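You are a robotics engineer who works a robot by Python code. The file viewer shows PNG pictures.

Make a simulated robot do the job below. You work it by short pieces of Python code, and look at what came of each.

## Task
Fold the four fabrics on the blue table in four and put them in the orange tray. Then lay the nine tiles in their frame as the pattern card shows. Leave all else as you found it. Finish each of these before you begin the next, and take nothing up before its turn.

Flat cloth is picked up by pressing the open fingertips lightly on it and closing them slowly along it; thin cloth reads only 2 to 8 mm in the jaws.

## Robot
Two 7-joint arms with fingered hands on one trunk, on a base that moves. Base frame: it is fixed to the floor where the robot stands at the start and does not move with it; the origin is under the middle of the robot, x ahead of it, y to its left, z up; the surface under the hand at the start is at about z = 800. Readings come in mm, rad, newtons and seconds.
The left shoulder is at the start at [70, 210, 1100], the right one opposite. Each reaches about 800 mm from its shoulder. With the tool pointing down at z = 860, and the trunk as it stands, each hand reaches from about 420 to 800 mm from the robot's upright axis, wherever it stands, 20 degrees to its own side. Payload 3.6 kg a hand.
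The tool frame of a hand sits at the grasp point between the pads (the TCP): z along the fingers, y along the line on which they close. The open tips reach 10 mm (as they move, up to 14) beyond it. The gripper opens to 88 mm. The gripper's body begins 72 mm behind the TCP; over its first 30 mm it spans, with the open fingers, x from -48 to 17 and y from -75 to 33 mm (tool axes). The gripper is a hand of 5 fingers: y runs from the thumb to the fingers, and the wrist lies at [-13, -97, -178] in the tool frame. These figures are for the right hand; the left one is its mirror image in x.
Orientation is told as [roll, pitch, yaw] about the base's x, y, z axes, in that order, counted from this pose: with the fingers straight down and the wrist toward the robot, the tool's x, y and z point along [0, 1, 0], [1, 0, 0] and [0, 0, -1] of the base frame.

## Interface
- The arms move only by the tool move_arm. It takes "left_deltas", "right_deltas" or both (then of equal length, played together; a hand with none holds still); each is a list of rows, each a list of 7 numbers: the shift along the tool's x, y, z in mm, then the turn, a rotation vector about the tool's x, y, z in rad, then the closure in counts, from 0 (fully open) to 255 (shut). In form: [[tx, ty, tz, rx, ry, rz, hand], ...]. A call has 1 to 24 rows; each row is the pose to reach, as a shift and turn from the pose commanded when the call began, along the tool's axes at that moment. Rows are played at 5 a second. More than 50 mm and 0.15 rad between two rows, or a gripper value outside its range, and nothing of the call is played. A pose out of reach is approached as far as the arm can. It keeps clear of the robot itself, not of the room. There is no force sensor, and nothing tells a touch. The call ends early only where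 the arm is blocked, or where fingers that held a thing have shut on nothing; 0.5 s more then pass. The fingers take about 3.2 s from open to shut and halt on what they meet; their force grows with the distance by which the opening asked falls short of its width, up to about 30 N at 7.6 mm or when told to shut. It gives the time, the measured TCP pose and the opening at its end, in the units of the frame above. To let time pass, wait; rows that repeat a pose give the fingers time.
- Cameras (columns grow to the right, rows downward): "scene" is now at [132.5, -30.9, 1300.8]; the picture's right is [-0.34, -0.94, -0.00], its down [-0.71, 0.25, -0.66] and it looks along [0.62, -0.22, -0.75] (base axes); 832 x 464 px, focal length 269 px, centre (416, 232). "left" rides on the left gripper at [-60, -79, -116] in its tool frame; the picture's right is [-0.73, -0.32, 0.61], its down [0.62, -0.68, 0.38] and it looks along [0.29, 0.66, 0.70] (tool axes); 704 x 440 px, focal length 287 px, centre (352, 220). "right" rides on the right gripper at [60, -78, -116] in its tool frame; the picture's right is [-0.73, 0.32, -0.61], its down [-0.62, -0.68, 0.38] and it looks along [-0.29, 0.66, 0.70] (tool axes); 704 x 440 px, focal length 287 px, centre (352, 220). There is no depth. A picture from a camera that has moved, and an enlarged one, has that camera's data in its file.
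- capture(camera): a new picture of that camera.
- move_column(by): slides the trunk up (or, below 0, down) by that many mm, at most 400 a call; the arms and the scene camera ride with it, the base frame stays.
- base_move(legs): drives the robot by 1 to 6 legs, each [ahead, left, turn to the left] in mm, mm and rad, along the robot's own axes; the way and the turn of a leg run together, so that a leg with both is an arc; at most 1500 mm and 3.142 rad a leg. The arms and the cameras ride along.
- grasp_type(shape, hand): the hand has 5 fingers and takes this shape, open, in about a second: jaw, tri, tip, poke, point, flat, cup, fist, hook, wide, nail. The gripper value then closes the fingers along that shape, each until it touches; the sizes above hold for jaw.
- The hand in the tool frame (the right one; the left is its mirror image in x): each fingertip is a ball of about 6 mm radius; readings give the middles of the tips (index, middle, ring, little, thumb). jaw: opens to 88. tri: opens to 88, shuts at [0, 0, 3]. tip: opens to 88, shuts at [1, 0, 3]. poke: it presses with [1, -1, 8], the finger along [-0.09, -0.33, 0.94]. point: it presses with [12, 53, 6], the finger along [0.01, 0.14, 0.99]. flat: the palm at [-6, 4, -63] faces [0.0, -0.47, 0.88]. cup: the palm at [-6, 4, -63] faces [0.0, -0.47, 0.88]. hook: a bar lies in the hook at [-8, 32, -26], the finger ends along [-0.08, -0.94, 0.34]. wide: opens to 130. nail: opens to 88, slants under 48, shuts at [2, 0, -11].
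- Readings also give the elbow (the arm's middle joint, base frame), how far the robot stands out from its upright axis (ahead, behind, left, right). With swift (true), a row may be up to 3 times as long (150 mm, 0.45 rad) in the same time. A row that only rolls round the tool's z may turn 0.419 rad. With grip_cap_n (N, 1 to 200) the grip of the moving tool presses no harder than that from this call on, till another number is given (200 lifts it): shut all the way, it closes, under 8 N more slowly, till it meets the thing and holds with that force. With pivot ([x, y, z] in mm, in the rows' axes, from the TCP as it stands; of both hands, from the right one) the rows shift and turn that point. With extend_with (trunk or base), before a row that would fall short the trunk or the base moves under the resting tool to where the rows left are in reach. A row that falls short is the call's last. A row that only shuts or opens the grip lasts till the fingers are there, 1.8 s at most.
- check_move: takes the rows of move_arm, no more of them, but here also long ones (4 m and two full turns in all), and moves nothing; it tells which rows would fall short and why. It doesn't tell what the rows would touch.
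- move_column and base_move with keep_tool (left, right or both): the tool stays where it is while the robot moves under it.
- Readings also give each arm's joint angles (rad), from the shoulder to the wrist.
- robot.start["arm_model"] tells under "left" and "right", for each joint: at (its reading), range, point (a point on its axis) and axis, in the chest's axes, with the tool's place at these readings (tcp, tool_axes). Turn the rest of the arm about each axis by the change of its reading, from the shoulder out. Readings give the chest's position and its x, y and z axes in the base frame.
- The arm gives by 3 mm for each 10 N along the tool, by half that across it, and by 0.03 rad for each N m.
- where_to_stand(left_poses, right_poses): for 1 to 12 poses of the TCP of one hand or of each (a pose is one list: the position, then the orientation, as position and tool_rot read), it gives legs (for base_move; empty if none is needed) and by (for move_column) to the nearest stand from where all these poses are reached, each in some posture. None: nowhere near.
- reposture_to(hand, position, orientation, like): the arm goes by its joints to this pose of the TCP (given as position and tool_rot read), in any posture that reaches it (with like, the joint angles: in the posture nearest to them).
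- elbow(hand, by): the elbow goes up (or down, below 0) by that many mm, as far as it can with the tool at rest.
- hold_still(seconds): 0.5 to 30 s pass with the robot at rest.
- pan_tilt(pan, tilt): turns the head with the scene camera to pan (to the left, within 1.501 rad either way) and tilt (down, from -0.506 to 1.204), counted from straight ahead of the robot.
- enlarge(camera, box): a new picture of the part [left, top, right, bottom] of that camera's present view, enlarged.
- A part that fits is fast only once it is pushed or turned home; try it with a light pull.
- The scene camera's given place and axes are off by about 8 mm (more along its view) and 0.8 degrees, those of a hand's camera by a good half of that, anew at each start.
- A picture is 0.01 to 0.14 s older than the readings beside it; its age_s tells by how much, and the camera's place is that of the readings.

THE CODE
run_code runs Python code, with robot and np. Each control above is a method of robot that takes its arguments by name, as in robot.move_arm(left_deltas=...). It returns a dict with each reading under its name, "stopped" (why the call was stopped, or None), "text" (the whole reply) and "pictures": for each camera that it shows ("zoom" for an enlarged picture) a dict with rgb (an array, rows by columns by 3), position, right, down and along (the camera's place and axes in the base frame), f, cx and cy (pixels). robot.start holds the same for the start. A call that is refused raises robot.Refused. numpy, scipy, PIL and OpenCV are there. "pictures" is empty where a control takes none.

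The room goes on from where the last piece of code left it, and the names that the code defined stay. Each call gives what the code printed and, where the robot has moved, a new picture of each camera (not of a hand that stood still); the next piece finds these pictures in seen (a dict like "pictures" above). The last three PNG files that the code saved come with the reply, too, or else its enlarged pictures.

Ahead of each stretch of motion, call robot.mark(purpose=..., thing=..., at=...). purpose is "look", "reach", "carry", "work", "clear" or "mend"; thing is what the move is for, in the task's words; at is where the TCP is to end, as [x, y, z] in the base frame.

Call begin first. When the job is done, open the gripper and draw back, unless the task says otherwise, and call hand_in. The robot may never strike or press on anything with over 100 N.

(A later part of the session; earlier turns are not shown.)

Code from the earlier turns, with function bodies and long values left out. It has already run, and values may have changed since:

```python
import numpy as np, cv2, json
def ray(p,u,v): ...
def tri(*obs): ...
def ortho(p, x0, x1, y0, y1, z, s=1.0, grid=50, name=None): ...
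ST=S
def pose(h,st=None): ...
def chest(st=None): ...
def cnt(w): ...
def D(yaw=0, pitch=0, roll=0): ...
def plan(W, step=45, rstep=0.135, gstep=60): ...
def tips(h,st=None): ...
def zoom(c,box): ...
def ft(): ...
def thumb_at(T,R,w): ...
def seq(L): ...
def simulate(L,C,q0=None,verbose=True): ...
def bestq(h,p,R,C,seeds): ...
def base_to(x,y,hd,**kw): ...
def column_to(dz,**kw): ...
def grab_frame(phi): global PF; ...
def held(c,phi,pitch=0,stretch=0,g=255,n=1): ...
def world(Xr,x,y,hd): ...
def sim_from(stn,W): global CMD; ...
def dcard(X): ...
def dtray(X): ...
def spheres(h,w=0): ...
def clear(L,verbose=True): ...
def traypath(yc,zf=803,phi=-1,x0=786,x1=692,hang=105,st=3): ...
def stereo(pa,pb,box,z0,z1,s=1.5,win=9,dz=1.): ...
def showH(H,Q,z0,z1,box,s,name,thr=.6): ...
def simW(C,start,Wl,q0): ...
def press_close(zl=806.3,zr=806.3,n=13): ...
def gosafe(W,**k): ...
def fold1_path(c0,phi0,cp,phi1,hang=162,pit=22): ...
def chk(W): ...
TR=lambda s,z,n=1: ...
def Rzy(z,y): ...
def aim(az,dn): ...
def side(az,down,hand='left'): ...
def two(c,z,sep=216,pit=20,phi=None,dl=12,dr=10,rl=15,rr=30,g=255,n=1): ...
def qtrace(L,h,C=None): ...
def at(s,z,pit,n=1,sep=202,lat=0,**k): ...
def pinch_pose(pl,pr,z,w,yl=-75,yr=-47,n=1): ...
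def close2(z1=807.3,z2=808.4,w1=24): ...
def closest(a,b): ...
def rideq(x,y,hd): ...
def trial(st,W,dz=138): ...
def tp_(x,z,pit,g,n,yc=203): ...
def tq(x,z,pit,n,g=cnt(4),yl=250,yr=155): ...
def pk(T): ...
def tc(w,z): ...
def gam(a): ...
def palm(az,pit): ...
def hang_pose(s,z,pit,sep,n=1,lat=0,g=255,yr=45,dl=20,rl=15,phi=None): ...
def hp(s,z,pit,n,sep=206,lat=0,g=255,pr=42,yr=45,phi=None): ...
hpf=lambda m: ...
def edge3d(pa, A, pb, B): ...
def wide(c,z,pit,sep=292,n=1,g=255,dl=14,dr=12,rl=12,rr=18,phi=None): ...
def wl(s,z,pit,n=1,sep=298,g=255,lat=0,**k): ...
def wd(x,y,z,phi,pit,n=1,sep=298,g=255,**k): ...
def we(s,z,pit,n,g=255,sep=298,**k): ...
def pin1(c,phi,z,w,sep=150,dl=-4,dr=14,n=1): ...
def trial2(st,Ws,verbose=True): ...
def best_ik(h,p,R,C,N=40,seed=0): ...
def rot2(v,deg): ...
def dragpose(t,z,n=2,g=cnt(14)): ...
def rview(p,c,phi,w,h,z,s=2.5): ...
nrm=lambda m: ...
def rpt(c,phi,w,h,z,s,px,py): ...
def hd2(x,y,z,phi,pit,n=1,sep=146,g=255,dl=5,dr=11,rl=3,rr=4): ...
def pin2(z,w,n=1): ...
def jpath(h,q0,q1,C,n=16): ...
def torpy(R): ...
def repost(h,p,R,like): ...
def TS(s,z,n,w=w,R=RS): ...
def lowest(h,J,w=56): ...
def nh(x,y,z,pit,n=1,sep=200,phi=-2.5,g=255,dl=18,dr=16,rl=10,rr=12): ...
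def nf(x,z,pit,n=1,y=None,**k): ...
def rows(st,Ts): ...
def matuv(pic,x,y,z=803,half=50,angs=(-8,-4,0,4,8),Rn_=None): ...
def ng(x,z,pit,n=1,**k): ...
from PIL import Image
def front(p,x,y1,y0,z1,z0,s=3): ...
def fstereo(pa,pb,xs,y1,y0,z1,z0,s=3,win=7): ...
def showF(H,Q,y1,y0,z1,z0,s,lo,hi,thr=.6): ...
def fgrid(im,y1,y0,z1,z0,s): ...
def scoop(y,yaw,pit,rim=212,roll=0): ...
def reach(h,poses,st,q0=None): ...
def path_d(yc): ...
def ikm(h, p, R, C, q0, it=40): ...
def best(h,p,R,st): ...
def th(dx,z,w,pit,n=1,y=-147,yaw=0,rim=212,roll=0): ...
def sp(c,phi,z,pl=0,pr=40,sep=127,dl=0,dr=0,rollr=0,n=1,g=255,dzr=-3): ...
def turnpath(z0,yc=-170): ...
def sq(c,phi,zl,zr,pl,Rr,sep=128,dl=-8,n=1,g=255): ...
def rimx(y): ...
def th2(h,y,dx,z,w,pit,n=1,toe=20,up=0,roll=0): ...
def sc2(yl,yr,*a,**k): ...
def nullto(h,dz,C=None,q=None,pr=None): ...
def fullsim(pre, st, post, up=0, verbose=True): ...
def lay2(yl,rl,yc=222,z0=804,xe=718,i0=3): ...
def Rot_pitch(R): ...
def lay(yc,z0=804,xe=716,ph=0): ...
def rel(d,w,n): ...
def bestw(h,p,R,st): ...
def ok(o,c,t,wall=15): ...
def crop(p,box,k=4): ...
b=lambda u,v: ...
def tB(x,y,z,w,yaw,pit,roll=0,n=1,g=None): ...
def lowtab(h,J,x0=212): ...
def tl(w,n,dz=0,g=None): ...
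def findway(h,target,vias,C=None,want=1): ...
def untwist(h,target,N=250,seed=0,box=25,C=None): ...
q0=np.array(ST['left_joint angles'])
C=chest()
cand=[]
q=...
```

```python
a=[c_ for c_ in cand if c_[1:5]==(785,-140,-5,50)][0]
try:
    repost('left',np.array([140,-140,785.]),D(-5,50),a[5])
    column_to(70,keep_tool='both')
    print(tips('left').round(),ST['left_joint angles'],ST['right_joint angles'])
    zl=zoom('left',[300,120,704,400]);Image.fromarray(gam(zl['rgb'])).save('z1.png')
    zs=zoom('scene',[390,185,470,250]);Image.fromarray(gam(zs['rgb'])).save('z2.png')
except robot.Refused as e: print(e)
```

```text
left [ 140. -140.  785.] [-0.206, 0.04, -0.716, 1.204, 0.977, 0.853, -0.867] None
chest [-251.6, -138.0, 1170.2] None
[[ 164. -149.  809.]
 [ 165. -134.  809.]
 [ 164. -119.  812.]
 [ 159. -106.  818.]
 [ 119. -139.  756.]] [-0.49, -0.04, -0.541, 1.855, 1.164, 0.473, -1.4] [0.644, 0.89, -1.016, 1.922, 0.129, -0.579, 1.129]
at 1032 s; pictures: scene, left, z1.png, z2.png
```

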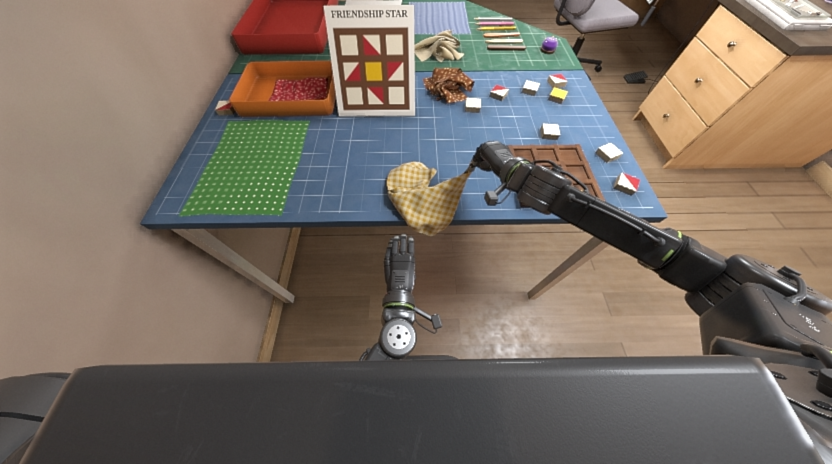

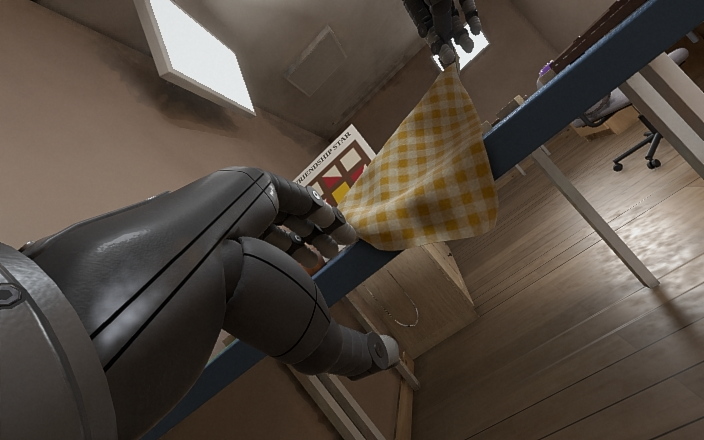

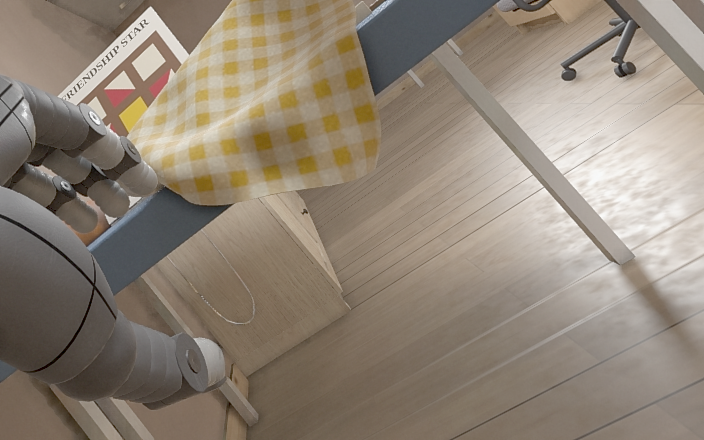

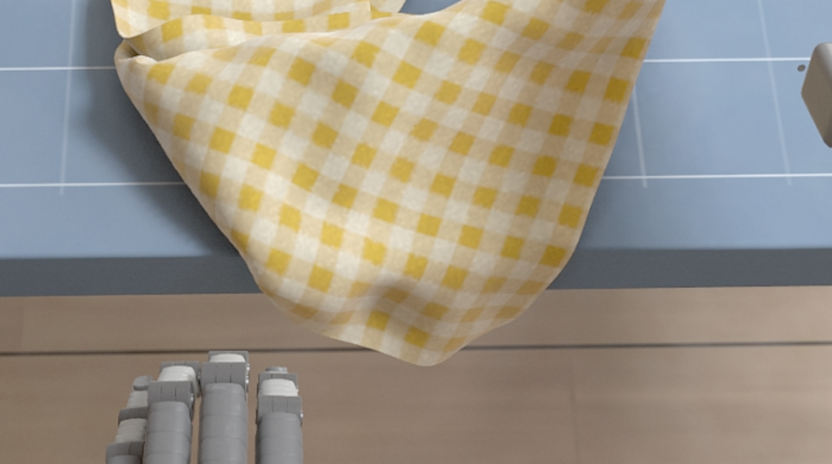

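```python
print(tri((zl,372,173),(zs,430,366)))
E=edge3d(zl,[(380,140),(374,95),(357,35)],zs,[(430,366),(470,342),(530,305),(575,250),(610,160)])
E=edge3d(zl,[(330,186),(290,193),(215,205)],zs,[(430,366),(380,350),(320,335),(265,295),(240,250)])
Image.fromarray(fgrid(gam(front(zl,198,-130,-290,830,720,4)),-130,-290,830,720,4)).save('o1.png')
```

```text
(array([ 197.13, -210.44,  750.26]), [6.8, 6.8])
(380, 140) [ 211. -230.  756.] [0.1, 0.1] [501. 323.]
(374, 95) [ 209. -240.  774.] [0.1, 0.1] [533. 301.]
(357, 35) [ 212. -252.  798.] [0.1, 0.1] [572. 254.]
(330, 186) [ 195. -201.  757.] [0.1, 0.1] [425. 364.]
(290, 193) [ 197. -186.  764.] [0.0, 0.0] [383. 351.]
(215, 205) [ 203. -157.  779.] [0.1, 0.1] [299. 320.]
at 1032 s; pictures: o1.png
```

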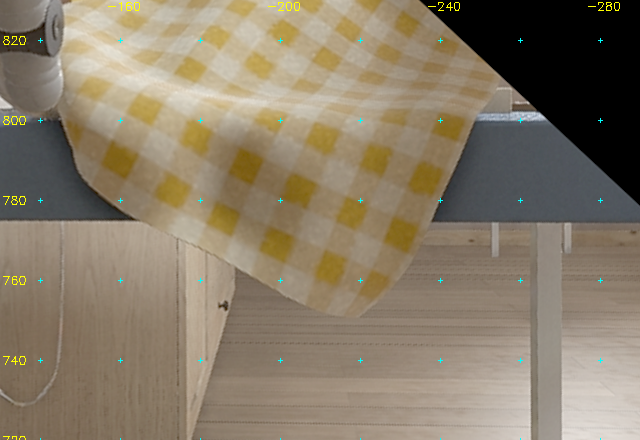

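```python
def th3(y,dx,z,w,pit,yaw,n=1,g=None,roll=0):
    R=D(yaw,pit,roll);return (thumb_at(np.array([rimx(y)+dx,y,z]),R,w),R,cnt(w) if g is None else g,n)
def scoopW(y,yaw,zh,pit=90,end=-26,din=26,n0=4):
    z=zh-24
    w0=min(88,max(60,826-z-12))
    return [th3(y,-32,z,w0,pit,yaw,n0),th3(y,din,z,w0,pit,yaw,4),th3(y,din-4,z+.3*(763-z),w0-4,pit,yaw,2),th3(y,din*.55,z+.62*(763-z),w0-12,pit,yaw,2),th3(y,din*.25,z+.86*(763-z),min(w0-16,66),pit,yaw,2),th3(y,-6,765,58,pit-2,yaw,2),th3(y,(end-6)/2-1,777,48,pit-4,yaw,2),th3(y,end+2,790,36,pit-7,yaw,2),th3(y,end,797,28,pit-9,yaw,2)]
for yw in (14,8,0):
    W={'left':scoopW(-217,yw,750,88,end=-27)};L=plan(W);o=simulate(L,chest());print(yw,chk(W))
```

```text
left err 55.0 margin 0.03 wall 391 q [-0.08 -0.37 -0.6   1.02  0.56  1.31 -0.98] elbow end [-178.  -56.  889.]
14 left hand would fall short: row 5, 6, 7, 8, 9, 10, 11, 12, 13, 14, 15, 16, 17, 18, 19, 20, 21, 22, 23, 24 (row 5: the arm would meet the robot's body;
left err 37.0 margin 0.03 wall 387 q [-0.16 -0.36 -0.52  1.12  0.4   1.17 -0.86] elbow end [-198.  -52.  888.]
8 left hand would fall short: row 5, 6, 7, 8, 9, 10, 11, 12, 13, 14, 15, 16, 17, 18, 19, 20, 21, 22, 23 (row 5: the arm would meet the robot's body; sho
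left err 16.8 margin 0.03 wall 381 q [-0.23 -0.36 -0.42  1.22  0.18  1.02 -0.66] elbow end [-217.  -48.  889.]
0 left hand would fall short: row 5, 6, 7, 8, 9, 10, 11, 12, 13, 14, 15, 16, 17 (row 5: the arm would meet the robot's body; short by 10.0 mm and 0.07 r
at 1032 s; pictures: scene
```

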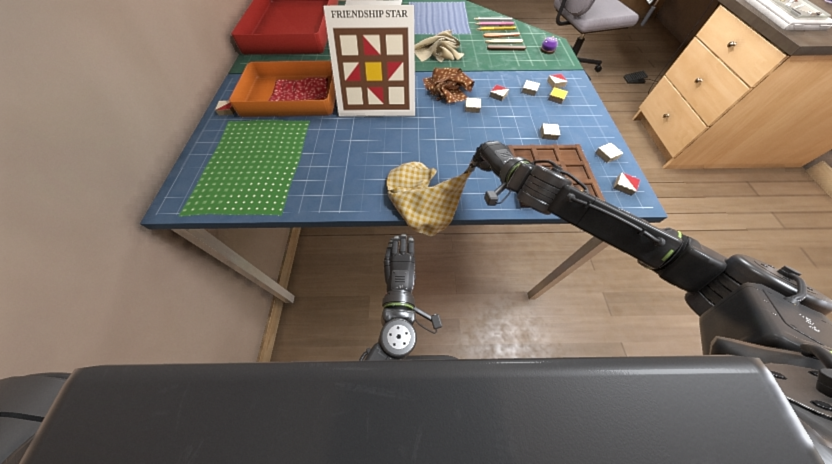

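```python
for st in [(-251,-290,-3,70),(-251,-290,-3,50),(-230,-300,0,60),(-251,-320,-3,60)]:
    print(st,[best('left',*w[:2],st)[0] for w in scoopW(-217,14,750,88,end=-27)[:4]],best('right',*pose('right'),st)[0],best('left',*pose('left'),st)[0])
base_to(-245,-300,-2,keep_tool='both')
W={'left':scoopW(-217,14,750,86,end=-27)};L=plan(W);o=simulate(L,chest());print(chk(W))
```

```text
(-251, -290, -3, 70) [0.07, 0.08, 0.11, 0.13] 0.54 0.47
(-251, -290, -3, 50) [0.12, 0.14, 0.17, 0.19] 0.48 0.39
(-230, -300, 0, 60) [0.1, 0.12, 0.15, 0.17] 0.45 0.42
(-251, -320, -3, 60) [0.13, 0.15, 0.18, 0.2] 0.48 0.43
base [-252.7, -307.6, -0.037] stands [580.0, 270.0, 370.0, 390.0] None
left err 0.0 margin 0.03 wall 442 q [-0.29  0.03 -0.52  1.56  0.76  1.06 -0.95] elbow end [-233.  -98.  868.]
every row is in reach
at 1036 s; pictures: scene, right
```

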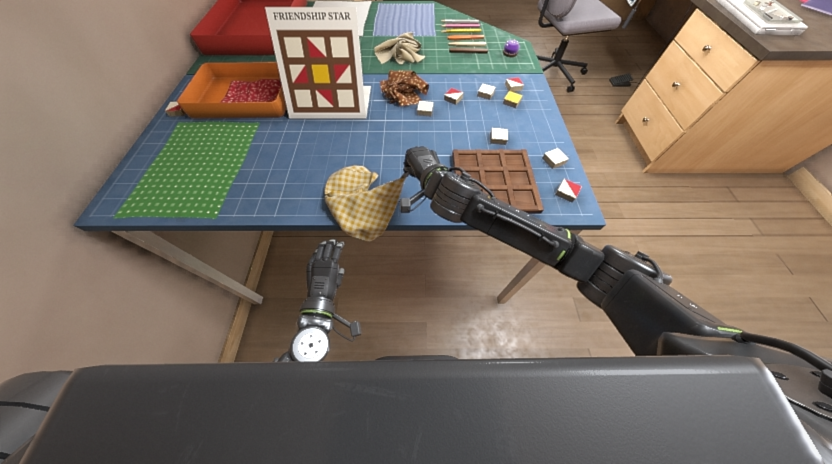

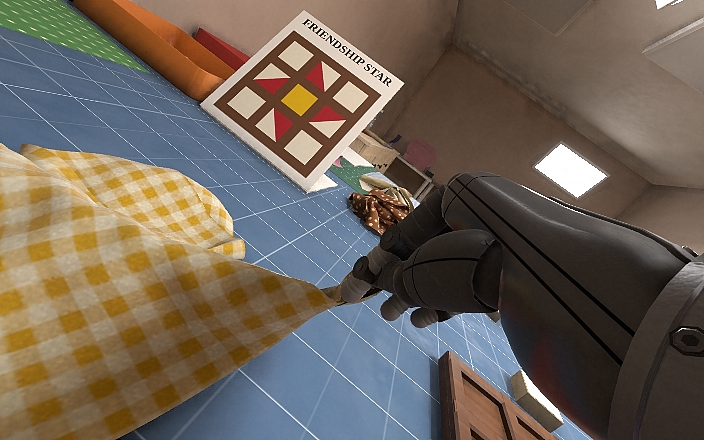

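```python
W={'left':scoopW(-217,14,751,86,end=-27,din=22)};t=chk(W);print(t)
if 'every row' in t:
    r=gosafe(W);print(tips('left').round())
    zl=zoom('left',[280,150,540,380]);Image.fromarray(gam(zl['rgb'])).save('z1.png')
```

```text
every row is in reach
["left joints allow a turn about the tool's z of: [3.142, -0.698]"]
 left p=[ 185.  -216.8  817.4] err=[-0.17 -0.18  0.24] rerr=[ 0.11 -0.18  0.11] w=28.7 elb=[-231.0, -91.0, 868.0] q=[-0.28  0.06 -0.55  1.57  0.8   1.08 -0.97]
 t 1041.5 chest [-246.1, -303.6, 1170.1] stands [580.0, 270.0, 280.0, 390.0] stopped: None
[[ 195. -219.  837.]
 [ 190. -206.  837.]
 [ 184. -194.  837.]
 [ 172. -183.  841.]
 [ 182. -218.  799.]]
at 1042 s; pictures: scene, left, z1.png
```

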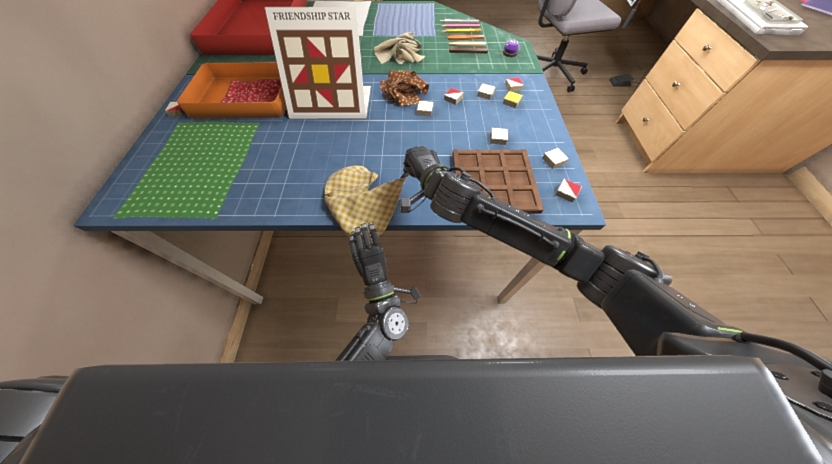

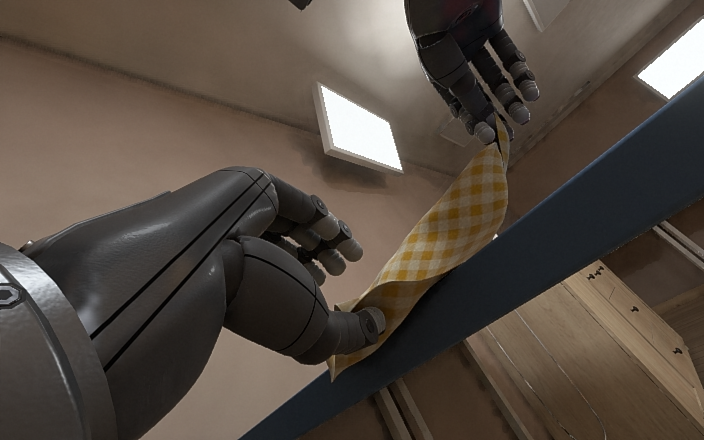

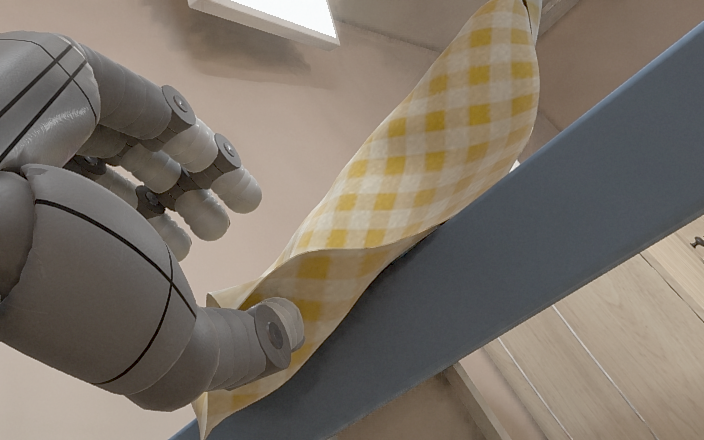

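```python
r=gosafe({'left':[th3(-217,-25,802,12,74,14,3),th3(-217,-24,805,0,72,14,4,255)]},quiet=True);ft()
robot.mark(purpose='work',thing='yellow fabric: first fold',at=[230,-50,1166])
P=[{'left':((205,-200,865),D(2,58,-8),255),'right':((295,-335,905),D(14,32,10),255)},nh(255,-285,950,42,sep=185,phi=8),nh(240,-295,1000,46,sep=192,phi=-2)]
W=seq(P);L=plan(W);o=simulate(L,chest());c=clear(L);t=chk(W);print(t)
if ok(o,c,t):
    r=gosafe(W,step=30,quiet=True)
    column_to(235)
    base_to(-280,-130,-3)
    print(pose('left')[0],pose('right')[0])
    zs=zoom('scene',[330,60,520,270]);Image.fromarray(gam(zs['rgb'])).save('z1.png')
```

```text
["left joints allow a turn about the tool's z of: [2.967, -0.524]"]
left [[-5.0, 6.1, 3.0], [8.1, 4.4, 1.4], [22.8, 2.8, 1.1], [35.6, 3.7, -9.8], [-0.9, 0.0, 0.2]] z [816.9 815.8 814.3 818.6 811.9]
right [[3.5, -7.6, 0.1], [-10.3, 8.5, 7.0], [-23.2, -1.7, 0.0], [-36.7, 0.3, -10.1], [-3.8, 10.6, -1.5]] z [880.7 880.7 879.6 887.1 890. ]
left err 0.0 margin 0.03 wall 515 q [-0.02 -0.25  0.03  2.44  0.34 -1.12 -0.57] elbow end [-149. -169.  872.]
right err 0.0 margin 0.11 wall 826 q [ 0.6   0.8  -0.99  2.4  -0.21 -1.07  1.07] elbow end [ -49. -722.  989.]
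{'left': {'card': 383, 'tray': 456, 'wall': 564}, 'right': {'card': 331, 'tray': 496, 'wall': 781}, 'hands': 93}
every row is in reach
["left joints allow a turn about the tool's z of: [1.222, -0.349]", "right joints allow a turn about the tool's z of: [0.873, -5.061]"]
chest [-245.0, -303.0, 1335.1] None
base [-269.5, -127.9, -0.051] stands [510.0, 270.0, 530.0, 490.0] None
[ 218.5  -32.4 1164.7] [ 209.1 -224.4 1164.3]
at 1052 s; pictures: scene, right, left, z1.png
```

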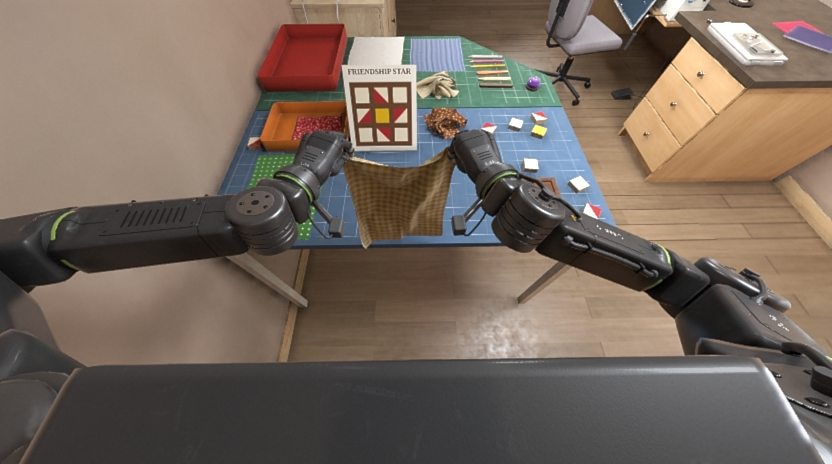

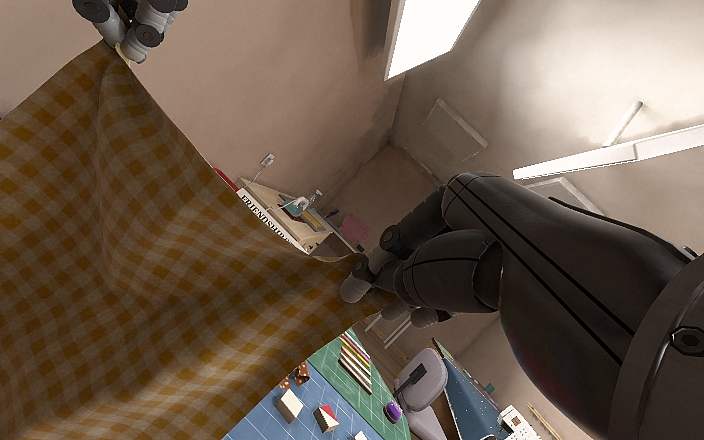

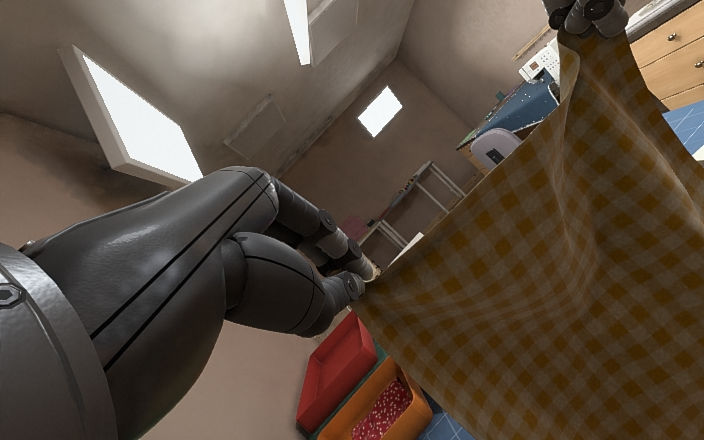

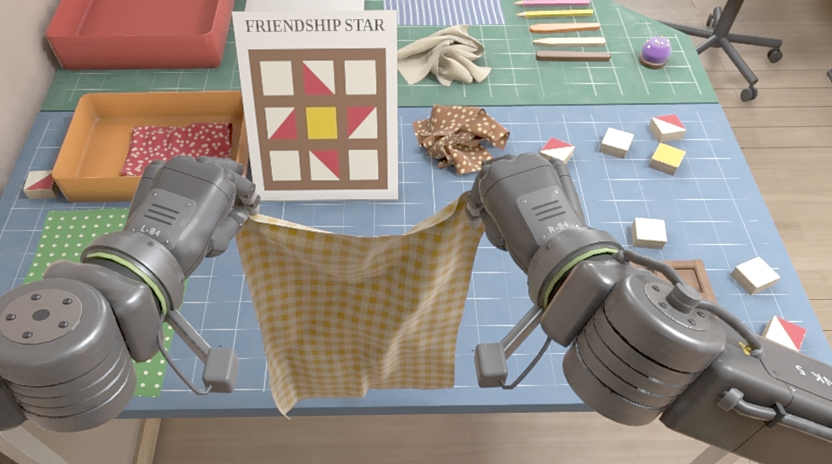

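```python
SEP=202;YC=-128
def nq(x,z,pit,n=1,**k):
    k.setdefault('sep',SEP);k.setdefault('phi',-2.8);return nh(x+2,YC-0.05*(x-210),z,pit,n,**k)
def N1(): return [nq(160,1120,46),nq(135,1040,38),nq(140,960,30),nq(230,925,22),nq(330,925,20),nq(428,925,27)]
W=seq(N1());L=plan(W);o=simulate(L,chest());c=clear(L);t=chk(W);print(t,ST['left_joint angles'],ST['right_joint angles'])
if ok(o,c,t):
    robot.mark(purpose='work',thing='yellow fabric: first fold',at=[435,-38,925])
    r=gosafe(W,step=32);ft()
    zs=zoom('scene',[340,150,500,290]);Image.fromarray(gam(zs['rgb'])).save('z1.png')
```

```text
left err 11.4 margin 0.03 wall 100 q [ 1.22  0.37 -2.05  0.89  2.47  0.26 -0.65] elbow end [  86.  150. 1222.]
right err 0.0 margin 0.03 wall 725 q [ 0.91  0.28 -1.26  0.84  0.14 -0.2   1.03] elbow end [  25. -413. 1156.]
{'left': {'card': 202, 'tray': 206, 'wall': 389}, 'right': {'card': 217, 'tray': 370, 'wall': 685}, 'hands': 132}
every row is in reach [1.208, 1.098, -1.635, 2.449, 2.862, 1.044, -1.637] [0.606, 0.796, -0.997, 2.41, -0.215, -1.084, 1.07]
["left joints allow a turn about the tool's z of: [0.0, -0.175]", "right joints allow a turn about the tool's z of: [1.396, -0.698]"]
 left p=[435.2 -37.3 924.8] err=[ 0.27  0.72 -0.2 ] rerr=[-0.15 -0.19 -0.28] w=0.8 elb=[80.0, 157.0, 1217.0] q=[ 1.2   0.39 -1.98  0.92  2.52  0.25 -0.76]
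 right p=[ 425.  -239.3  925.3] err=[-0.07  0.48  0.3 ] rerr=[ 0.15  0.04 -0.07] w=0.0 elb=[23.0, -417.0, 1154.0] q=[ 0.9   0.29 -1.25  0.87  0.15 -0.22  1.  ]
 t 1058.9 chest [-270.1, -128.5, 1334.5] stands [740.0, 270.0, 380.0, 350.0] stopped: None
left [[-4.4, 5.5, 2.6], [6.8, 4.9, 2.6], [23.6, -0.7, 0.6], [35.7, 3.0, -9.7], [1.5, 0.5, -0.6]] z [924.9 924.4 923.4 934.1 925.5]
right [[4.2, -7.6, -0.5], [-10.3, 8.5, 7.0], [-23.2, -1.7, 0.0], [-36.7, 0.3, -10.1], [-3.8, 10.6, -1.5]] z [922.7 922.  923.1 932.2 931. ]
at 1059 s; pictures: scene, right, left, z1.png
```

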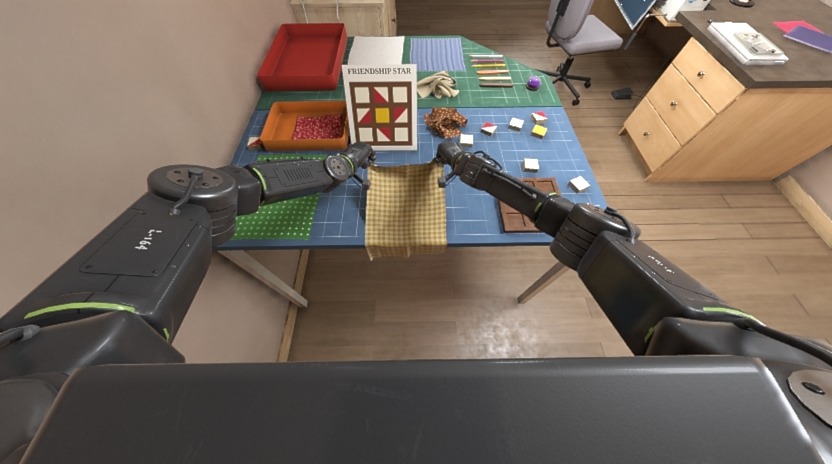

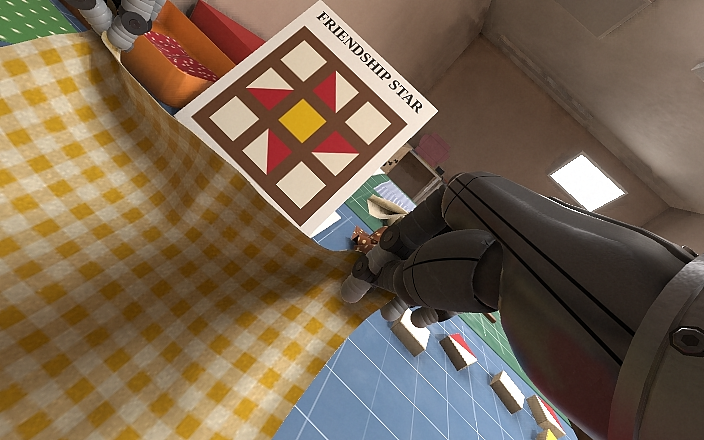

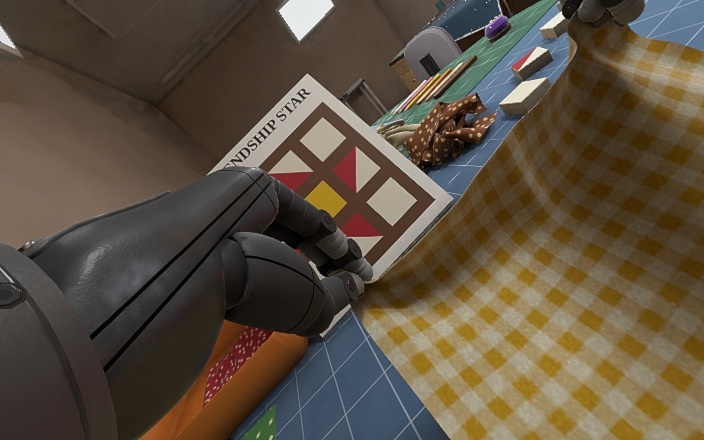

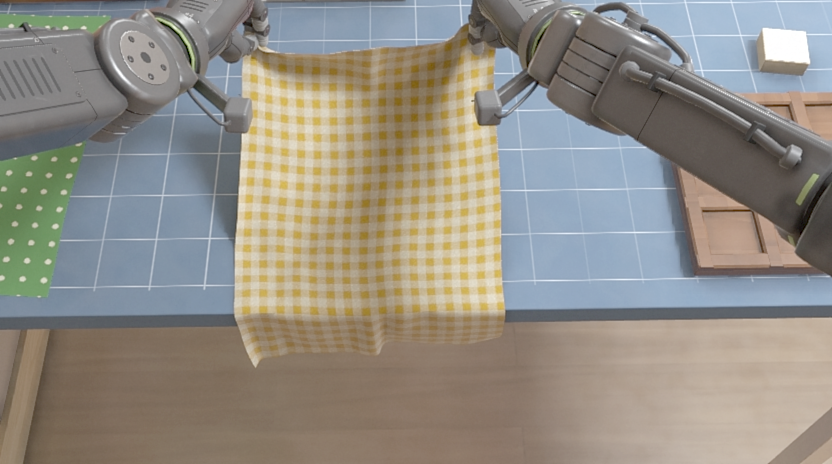

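```python
zs=zoom('scene',[355,215,460,275])
def hemz(p,u,v,off=5):
    o,d=ray(p,u,v);y=-128
    for _ in range(3): X=o+d*(rimx(y)-off-o[0])/d[0];y=X[1]
    return X.round()
Image.fromarray(gam(zs['rgb'])).save('z1.png')
Image.fromarray(np.vstack([ortho(zs,200,300,-290,20,802,3,grid=50),fgrid(front(zs,209,20,-290,810,690,3),20,-290,810,690,3)])).save('o1.png')
```

```text
at 1060 s; pictures: z1.png, o1.png
```

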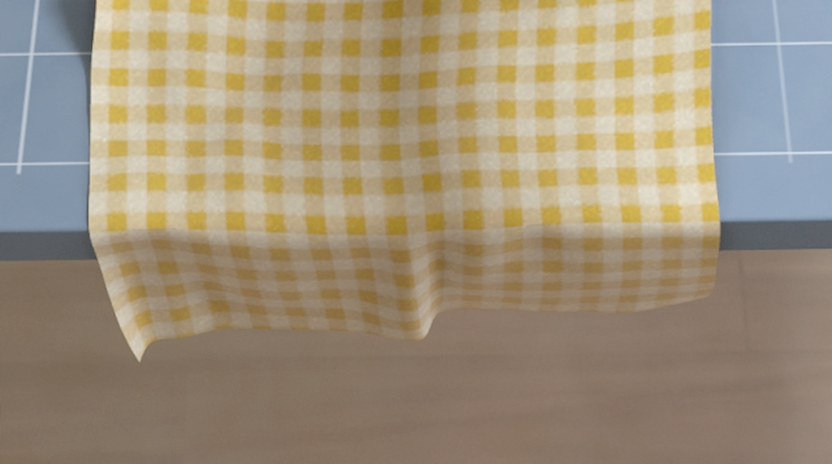

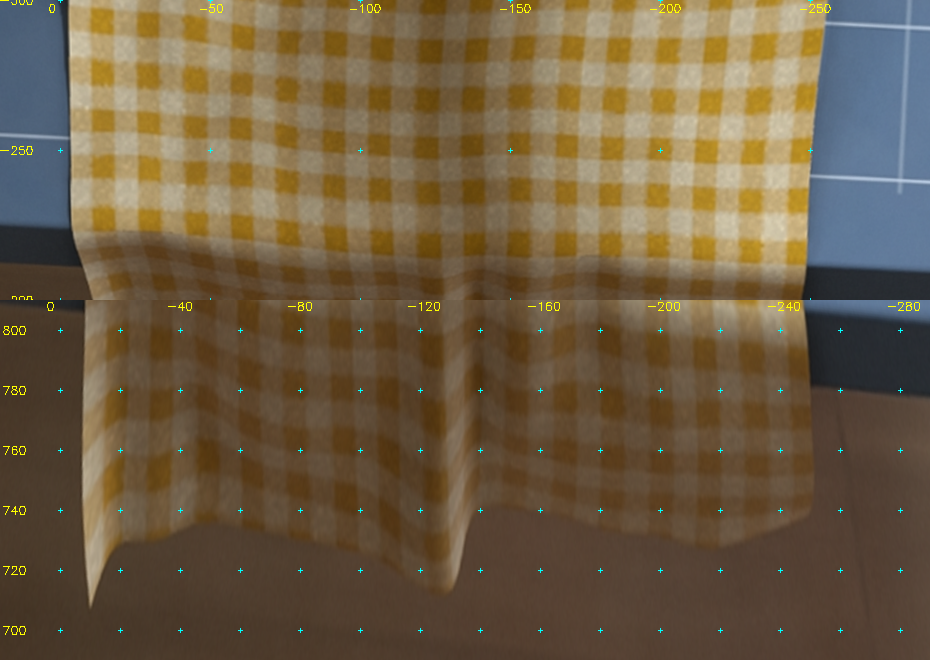

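```python
P=[nq(452,953,30,3),nq(410,972,33,2),nq(355,966,38),nq(305,928,46),nq(262,895,50,2),nq(228,886,54,2)]
W=seq(P);L=plan(W);o=simulate(L,chest());c=clear(L);t=chk(W);print(t)
W2=seq(P+[nq(196,860,57),nq(176,832,60),nq(167,818,62)]);simulate(plan(W2),chest());print(chk(W2))
```

```text
left err 0.0 margin 0.16 wall 205 q [ 0.91  0.61 -2.14  1.5   2.04  1.25 -0.81] elbow end [  16.  224. 1158.]
right err 0.0 margin 0.22 wall 727 q [-0.18 -0.18  0.02  1.46 -1.13  0.42  0.79] elbow end [-235. -284. 1033.]
{'left': {'card': 195, 'tray': 202, 'wall': 391}, 'right': {'card': 210, 'tray': 365, 'wall': 688}, 'hands': 137}
every row is in reach
left err 0.0 margin 0.03 wall 205 q [ 0.54  0.49 -1.96  1.13  1.72  1.38 -0.7 ] elbow end [ -48.  193. 1086.]
right err 0.0 margin 0.11 wall 700 q [-0.16 -0.29  0.29  1.09 -0.91  0.92  0.32] elbow end [-230. -260. 1038.]
every row is in reach
at 1060 s; pictures: scene
```

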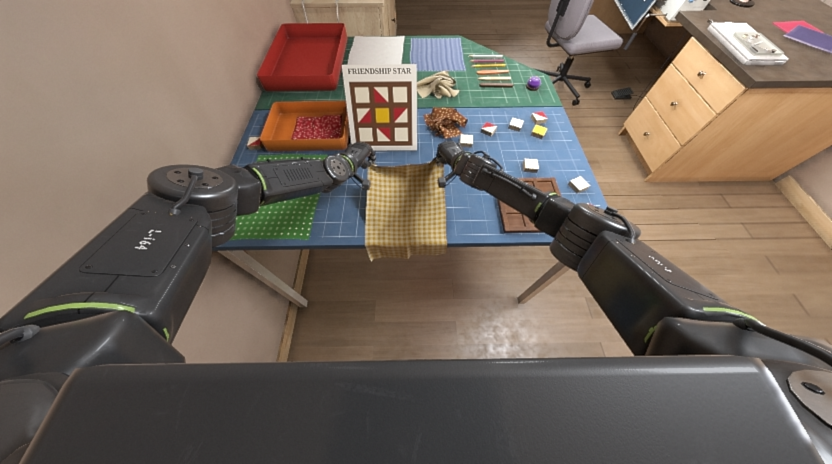

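```python
r=gosafe(seq(P[:1]),quiet=True)
zs=zoom('scene',[355,215,460,275])
Image.fromarray(np.vstack([ortho(zs,200,300,-290,20,802,3,grid=50),fgrid(gam(front(zs,209,20,-290,810,720,3)),20,-290,810,720,3)])).save('o1.png')
```

```text
["left joints allow a turn about the tool's z of: [0.0, -0.175]", "right joints allow a turn about the tool's z of: [1.396, -0.524]"]
at 1062 s; pictures: scene, right, left, o1.png
```

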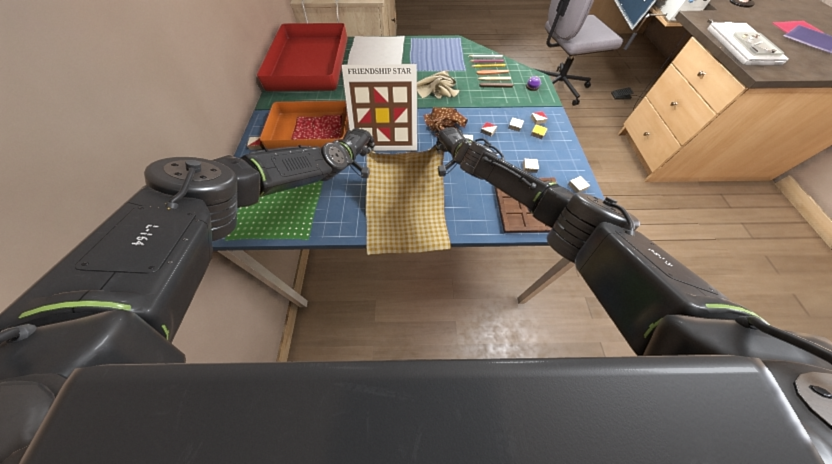

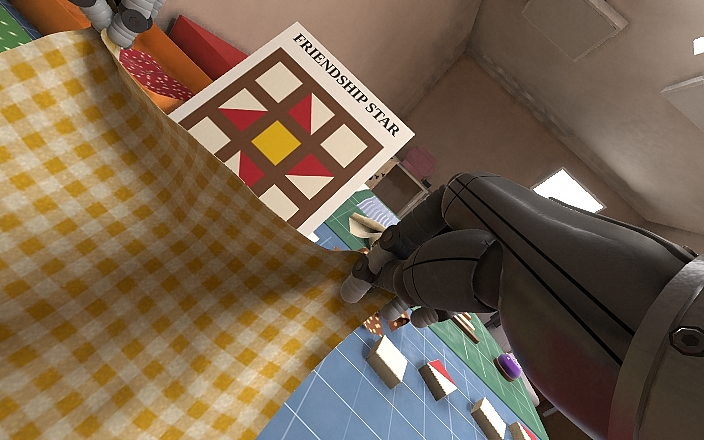

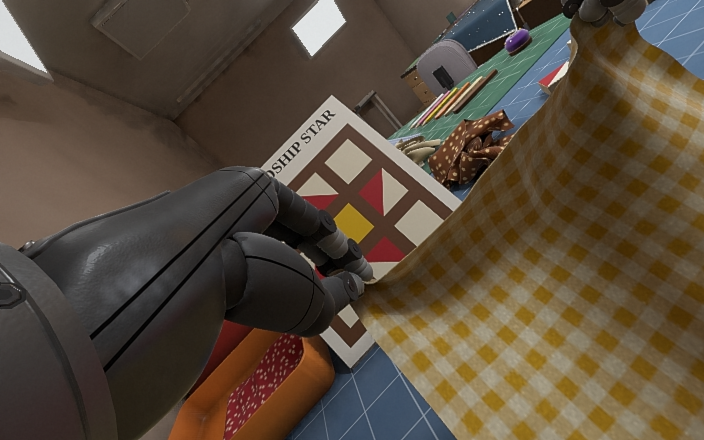

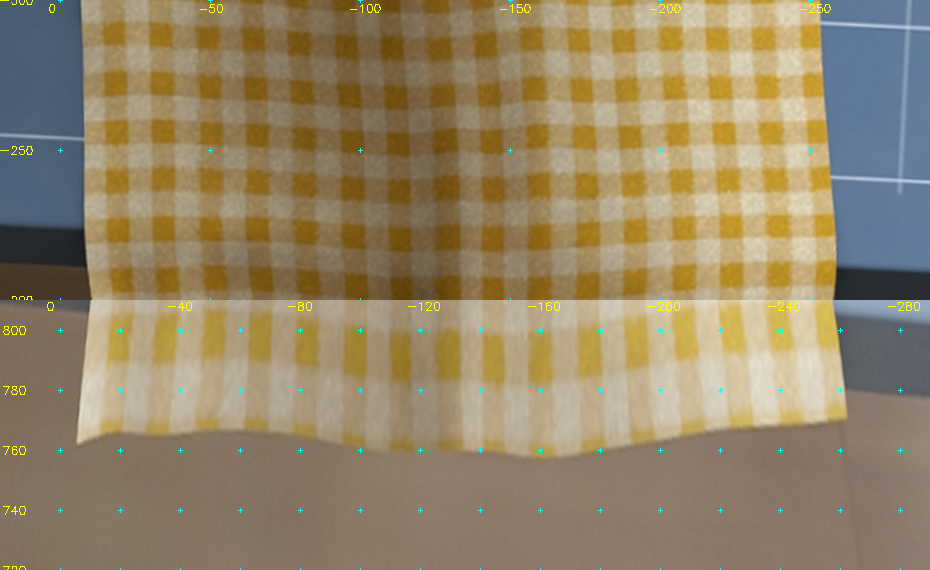

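```python
P=[nq(420,972,33,2),nq(370,966,38),nq(320,928,46),nq(280,895,50,2),nq(240,884,54,2)]
W=seq(P);L=plan(W);o=simulate(L,chest());c=clear(L);t=chk(W);print(t)
if ok(o,c,t):
    robot.mark(purpose='work',thing='yellow fabric: first fold',at=[190,-28,820])
    r=gosafe(W,step=30)
    zs=zoom('scene',[345,175,475,275]);Image.fromarray(gam(zs['rgb'])).save('z1.png')
    Image.fromarray(ortho(zs,160,420,-290,20,803,2.6,grid=50)).save('o1.png')
```

```text
left err 0.0 margin 0.20 wall 210 q [ 0.9   0.6  -2.11  1.46  2.03  1.21 -0.79] elbow end [  17.  222. 1155.]
right err 0.0 margin 0.24 wall 729 q [-0.14 -0.16  0.01  1.42 -1.07  0.41  0.76] elbow end [-223. -291. 1031.]
{'left': {'card': 214, 'tray': 219, 'wall': 391}, 'right': {'card': 228, 'tray': 375, 'wall': 689}, 'hands': 137}
every row is in reach
["left joints allow a turn about the tool's z of: [1.92, -2.618]", "right joints allow a turn about the tool's z of: [0.0, -4.363]"]
 left p=[246.5 -27.1 884.1] err=[-0.43  1.52  0.1 ] rerr=[-0.1  -0.18 -0.09] w=1.0 elb=[4.0, 227.0, 1151.0] q=[ 0.85  0.63 -2.03  1.45  1.98  1.17 -0.81]
 right p=[ 235.8 -229.8  884.5] err=[-1.27  0.58  0.5 ] rerr=[ 0.07 -0.31  0.06] w=0.0 elb=[-227.0, -305.0, 1029.0] q=[-0.14 -0.11 -0.06  1.42 -0.93  0.35  0.67]
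 t 1065.4 chest [-271.8, -127.6, 1334.8] stands [540.0, 270.0, 450.0, 270.0] stopped: None
at 1065 s; pictures: scene, right, left, z1.png, o1.png
```

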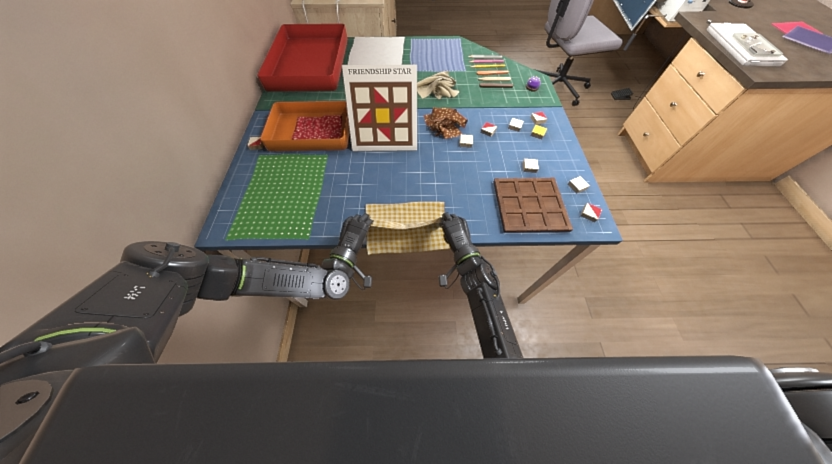

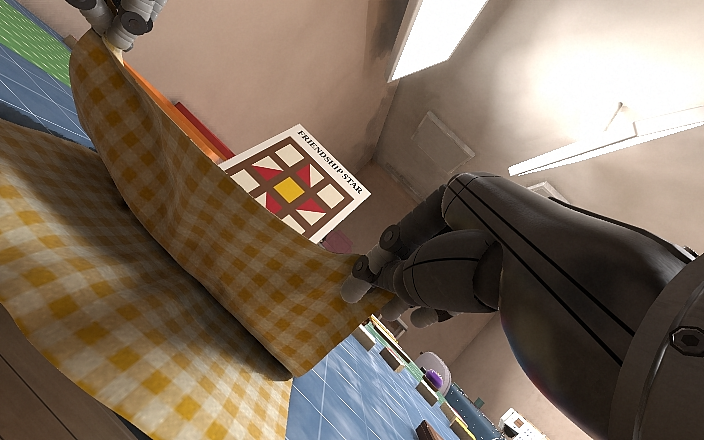

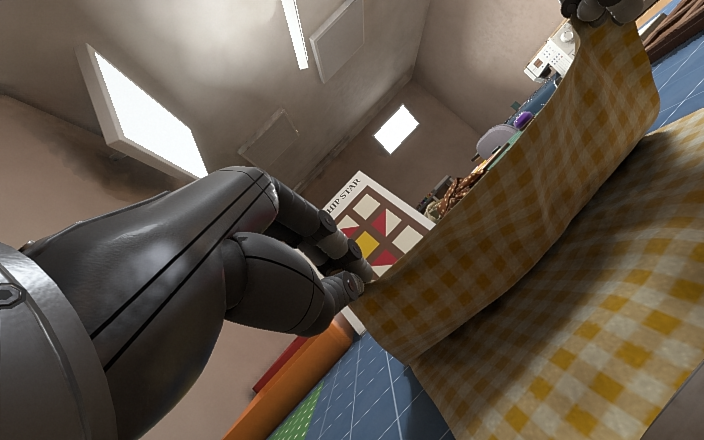

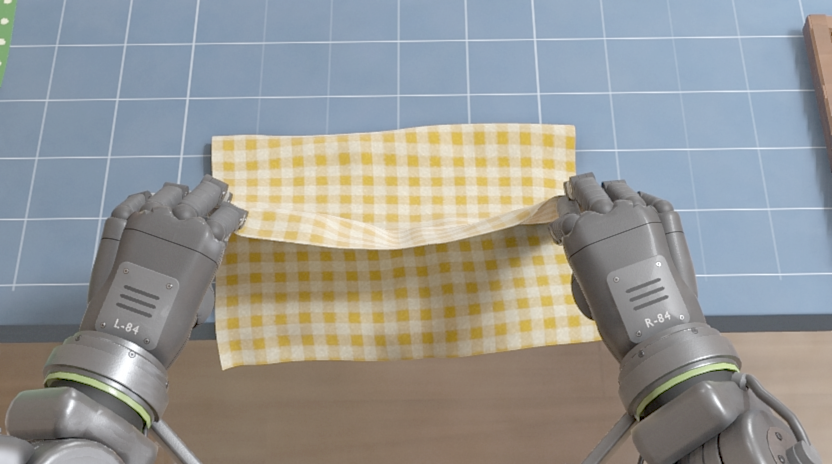

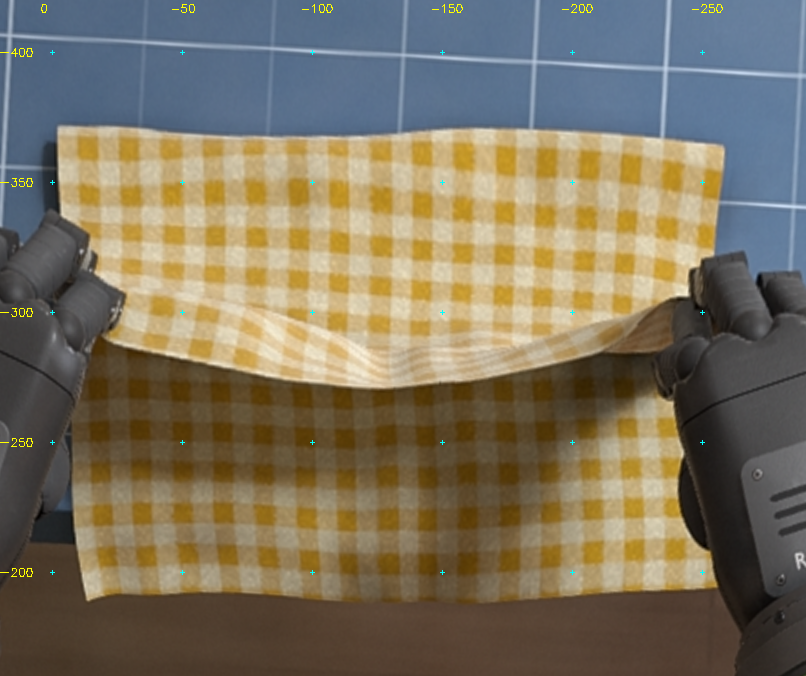

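```python
def nr(x,z,pit,n=1,y=-135,phi=-0.5,sep=204,g=255): return nh(x,y,z,pit,n,sep=sep,phi=phi,g=g)
P=[nr(215,860,57,2,y=-133),nr(197,834,60,3),nr(191,820,62,2)]
W=seq(P);L=plan(W);o=simulate(L,chest());c=clear(L);t=chk(W);print(t,[lowtab(h,L[h]) for h in L])
if ok(o,c,t):
    r=gosafe(W,step=30)
    zs=zoom('scene',[345,175,475,275]);Image.fromarray(gam(zs['rgb'])).save('z1.png')
    Image.fromarray(ortho(zs,160,420,-290,20,805,2.6,grid=50)).save('o1.png')
```

```text
left err 0.0 margin 0.03 wall 216 q [ 0.58  0.44 -1.98  1.09  1.79  1.38 -0.71] elbow end [ -40.  179. 1086.]
right err 0.0 margin 0.22 wall 732 q [-0.09 -0.18  0.17  1.02 -0.79  0.87  0.32] elbow end [-211. -291. 1031.]
{'left': {'card': 377, 'tray': 390, 'wall': 397}, 'right': {'card': 380, 'tray': 496, 'wall': 694}, 'hands': 138}
every row is in reach [828, 827]
["left joints allow a turn about the tool's z of: [1.571, -3.142]", "right joints allow a turn about the tool's z of: [0.175, -4.014]"]
 left p=[192.5 -32.  819.9] err=[ 0.61  1.   -0.1 ] rerr=[-0.01  0.01 -0.01] w=1.0 elb=[-64.0, 186.0, 1077.0] q=[ 0.46  0.47 -1.75  1.09  1.62  1.28 -0.72]
 right p=[ 190.7 -236.1  820.4] err=[0.59 0.9  0.4 ] rerr=[-0.07 -0.16 -0.18] w=0.0 elb=[-216.0, -318.0, 1028.0] q=[-0.1  -0.07 -0.03  1.03 -0.51  0.8   0.18]
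 t 1067.9 chest [-272.3, -127.8, 1335.1] stands [490.0, 270.0, 400.0, 270.0] stopped: None
at 1068 s; pictures: scene, right, left, z1.png, o1.png
```

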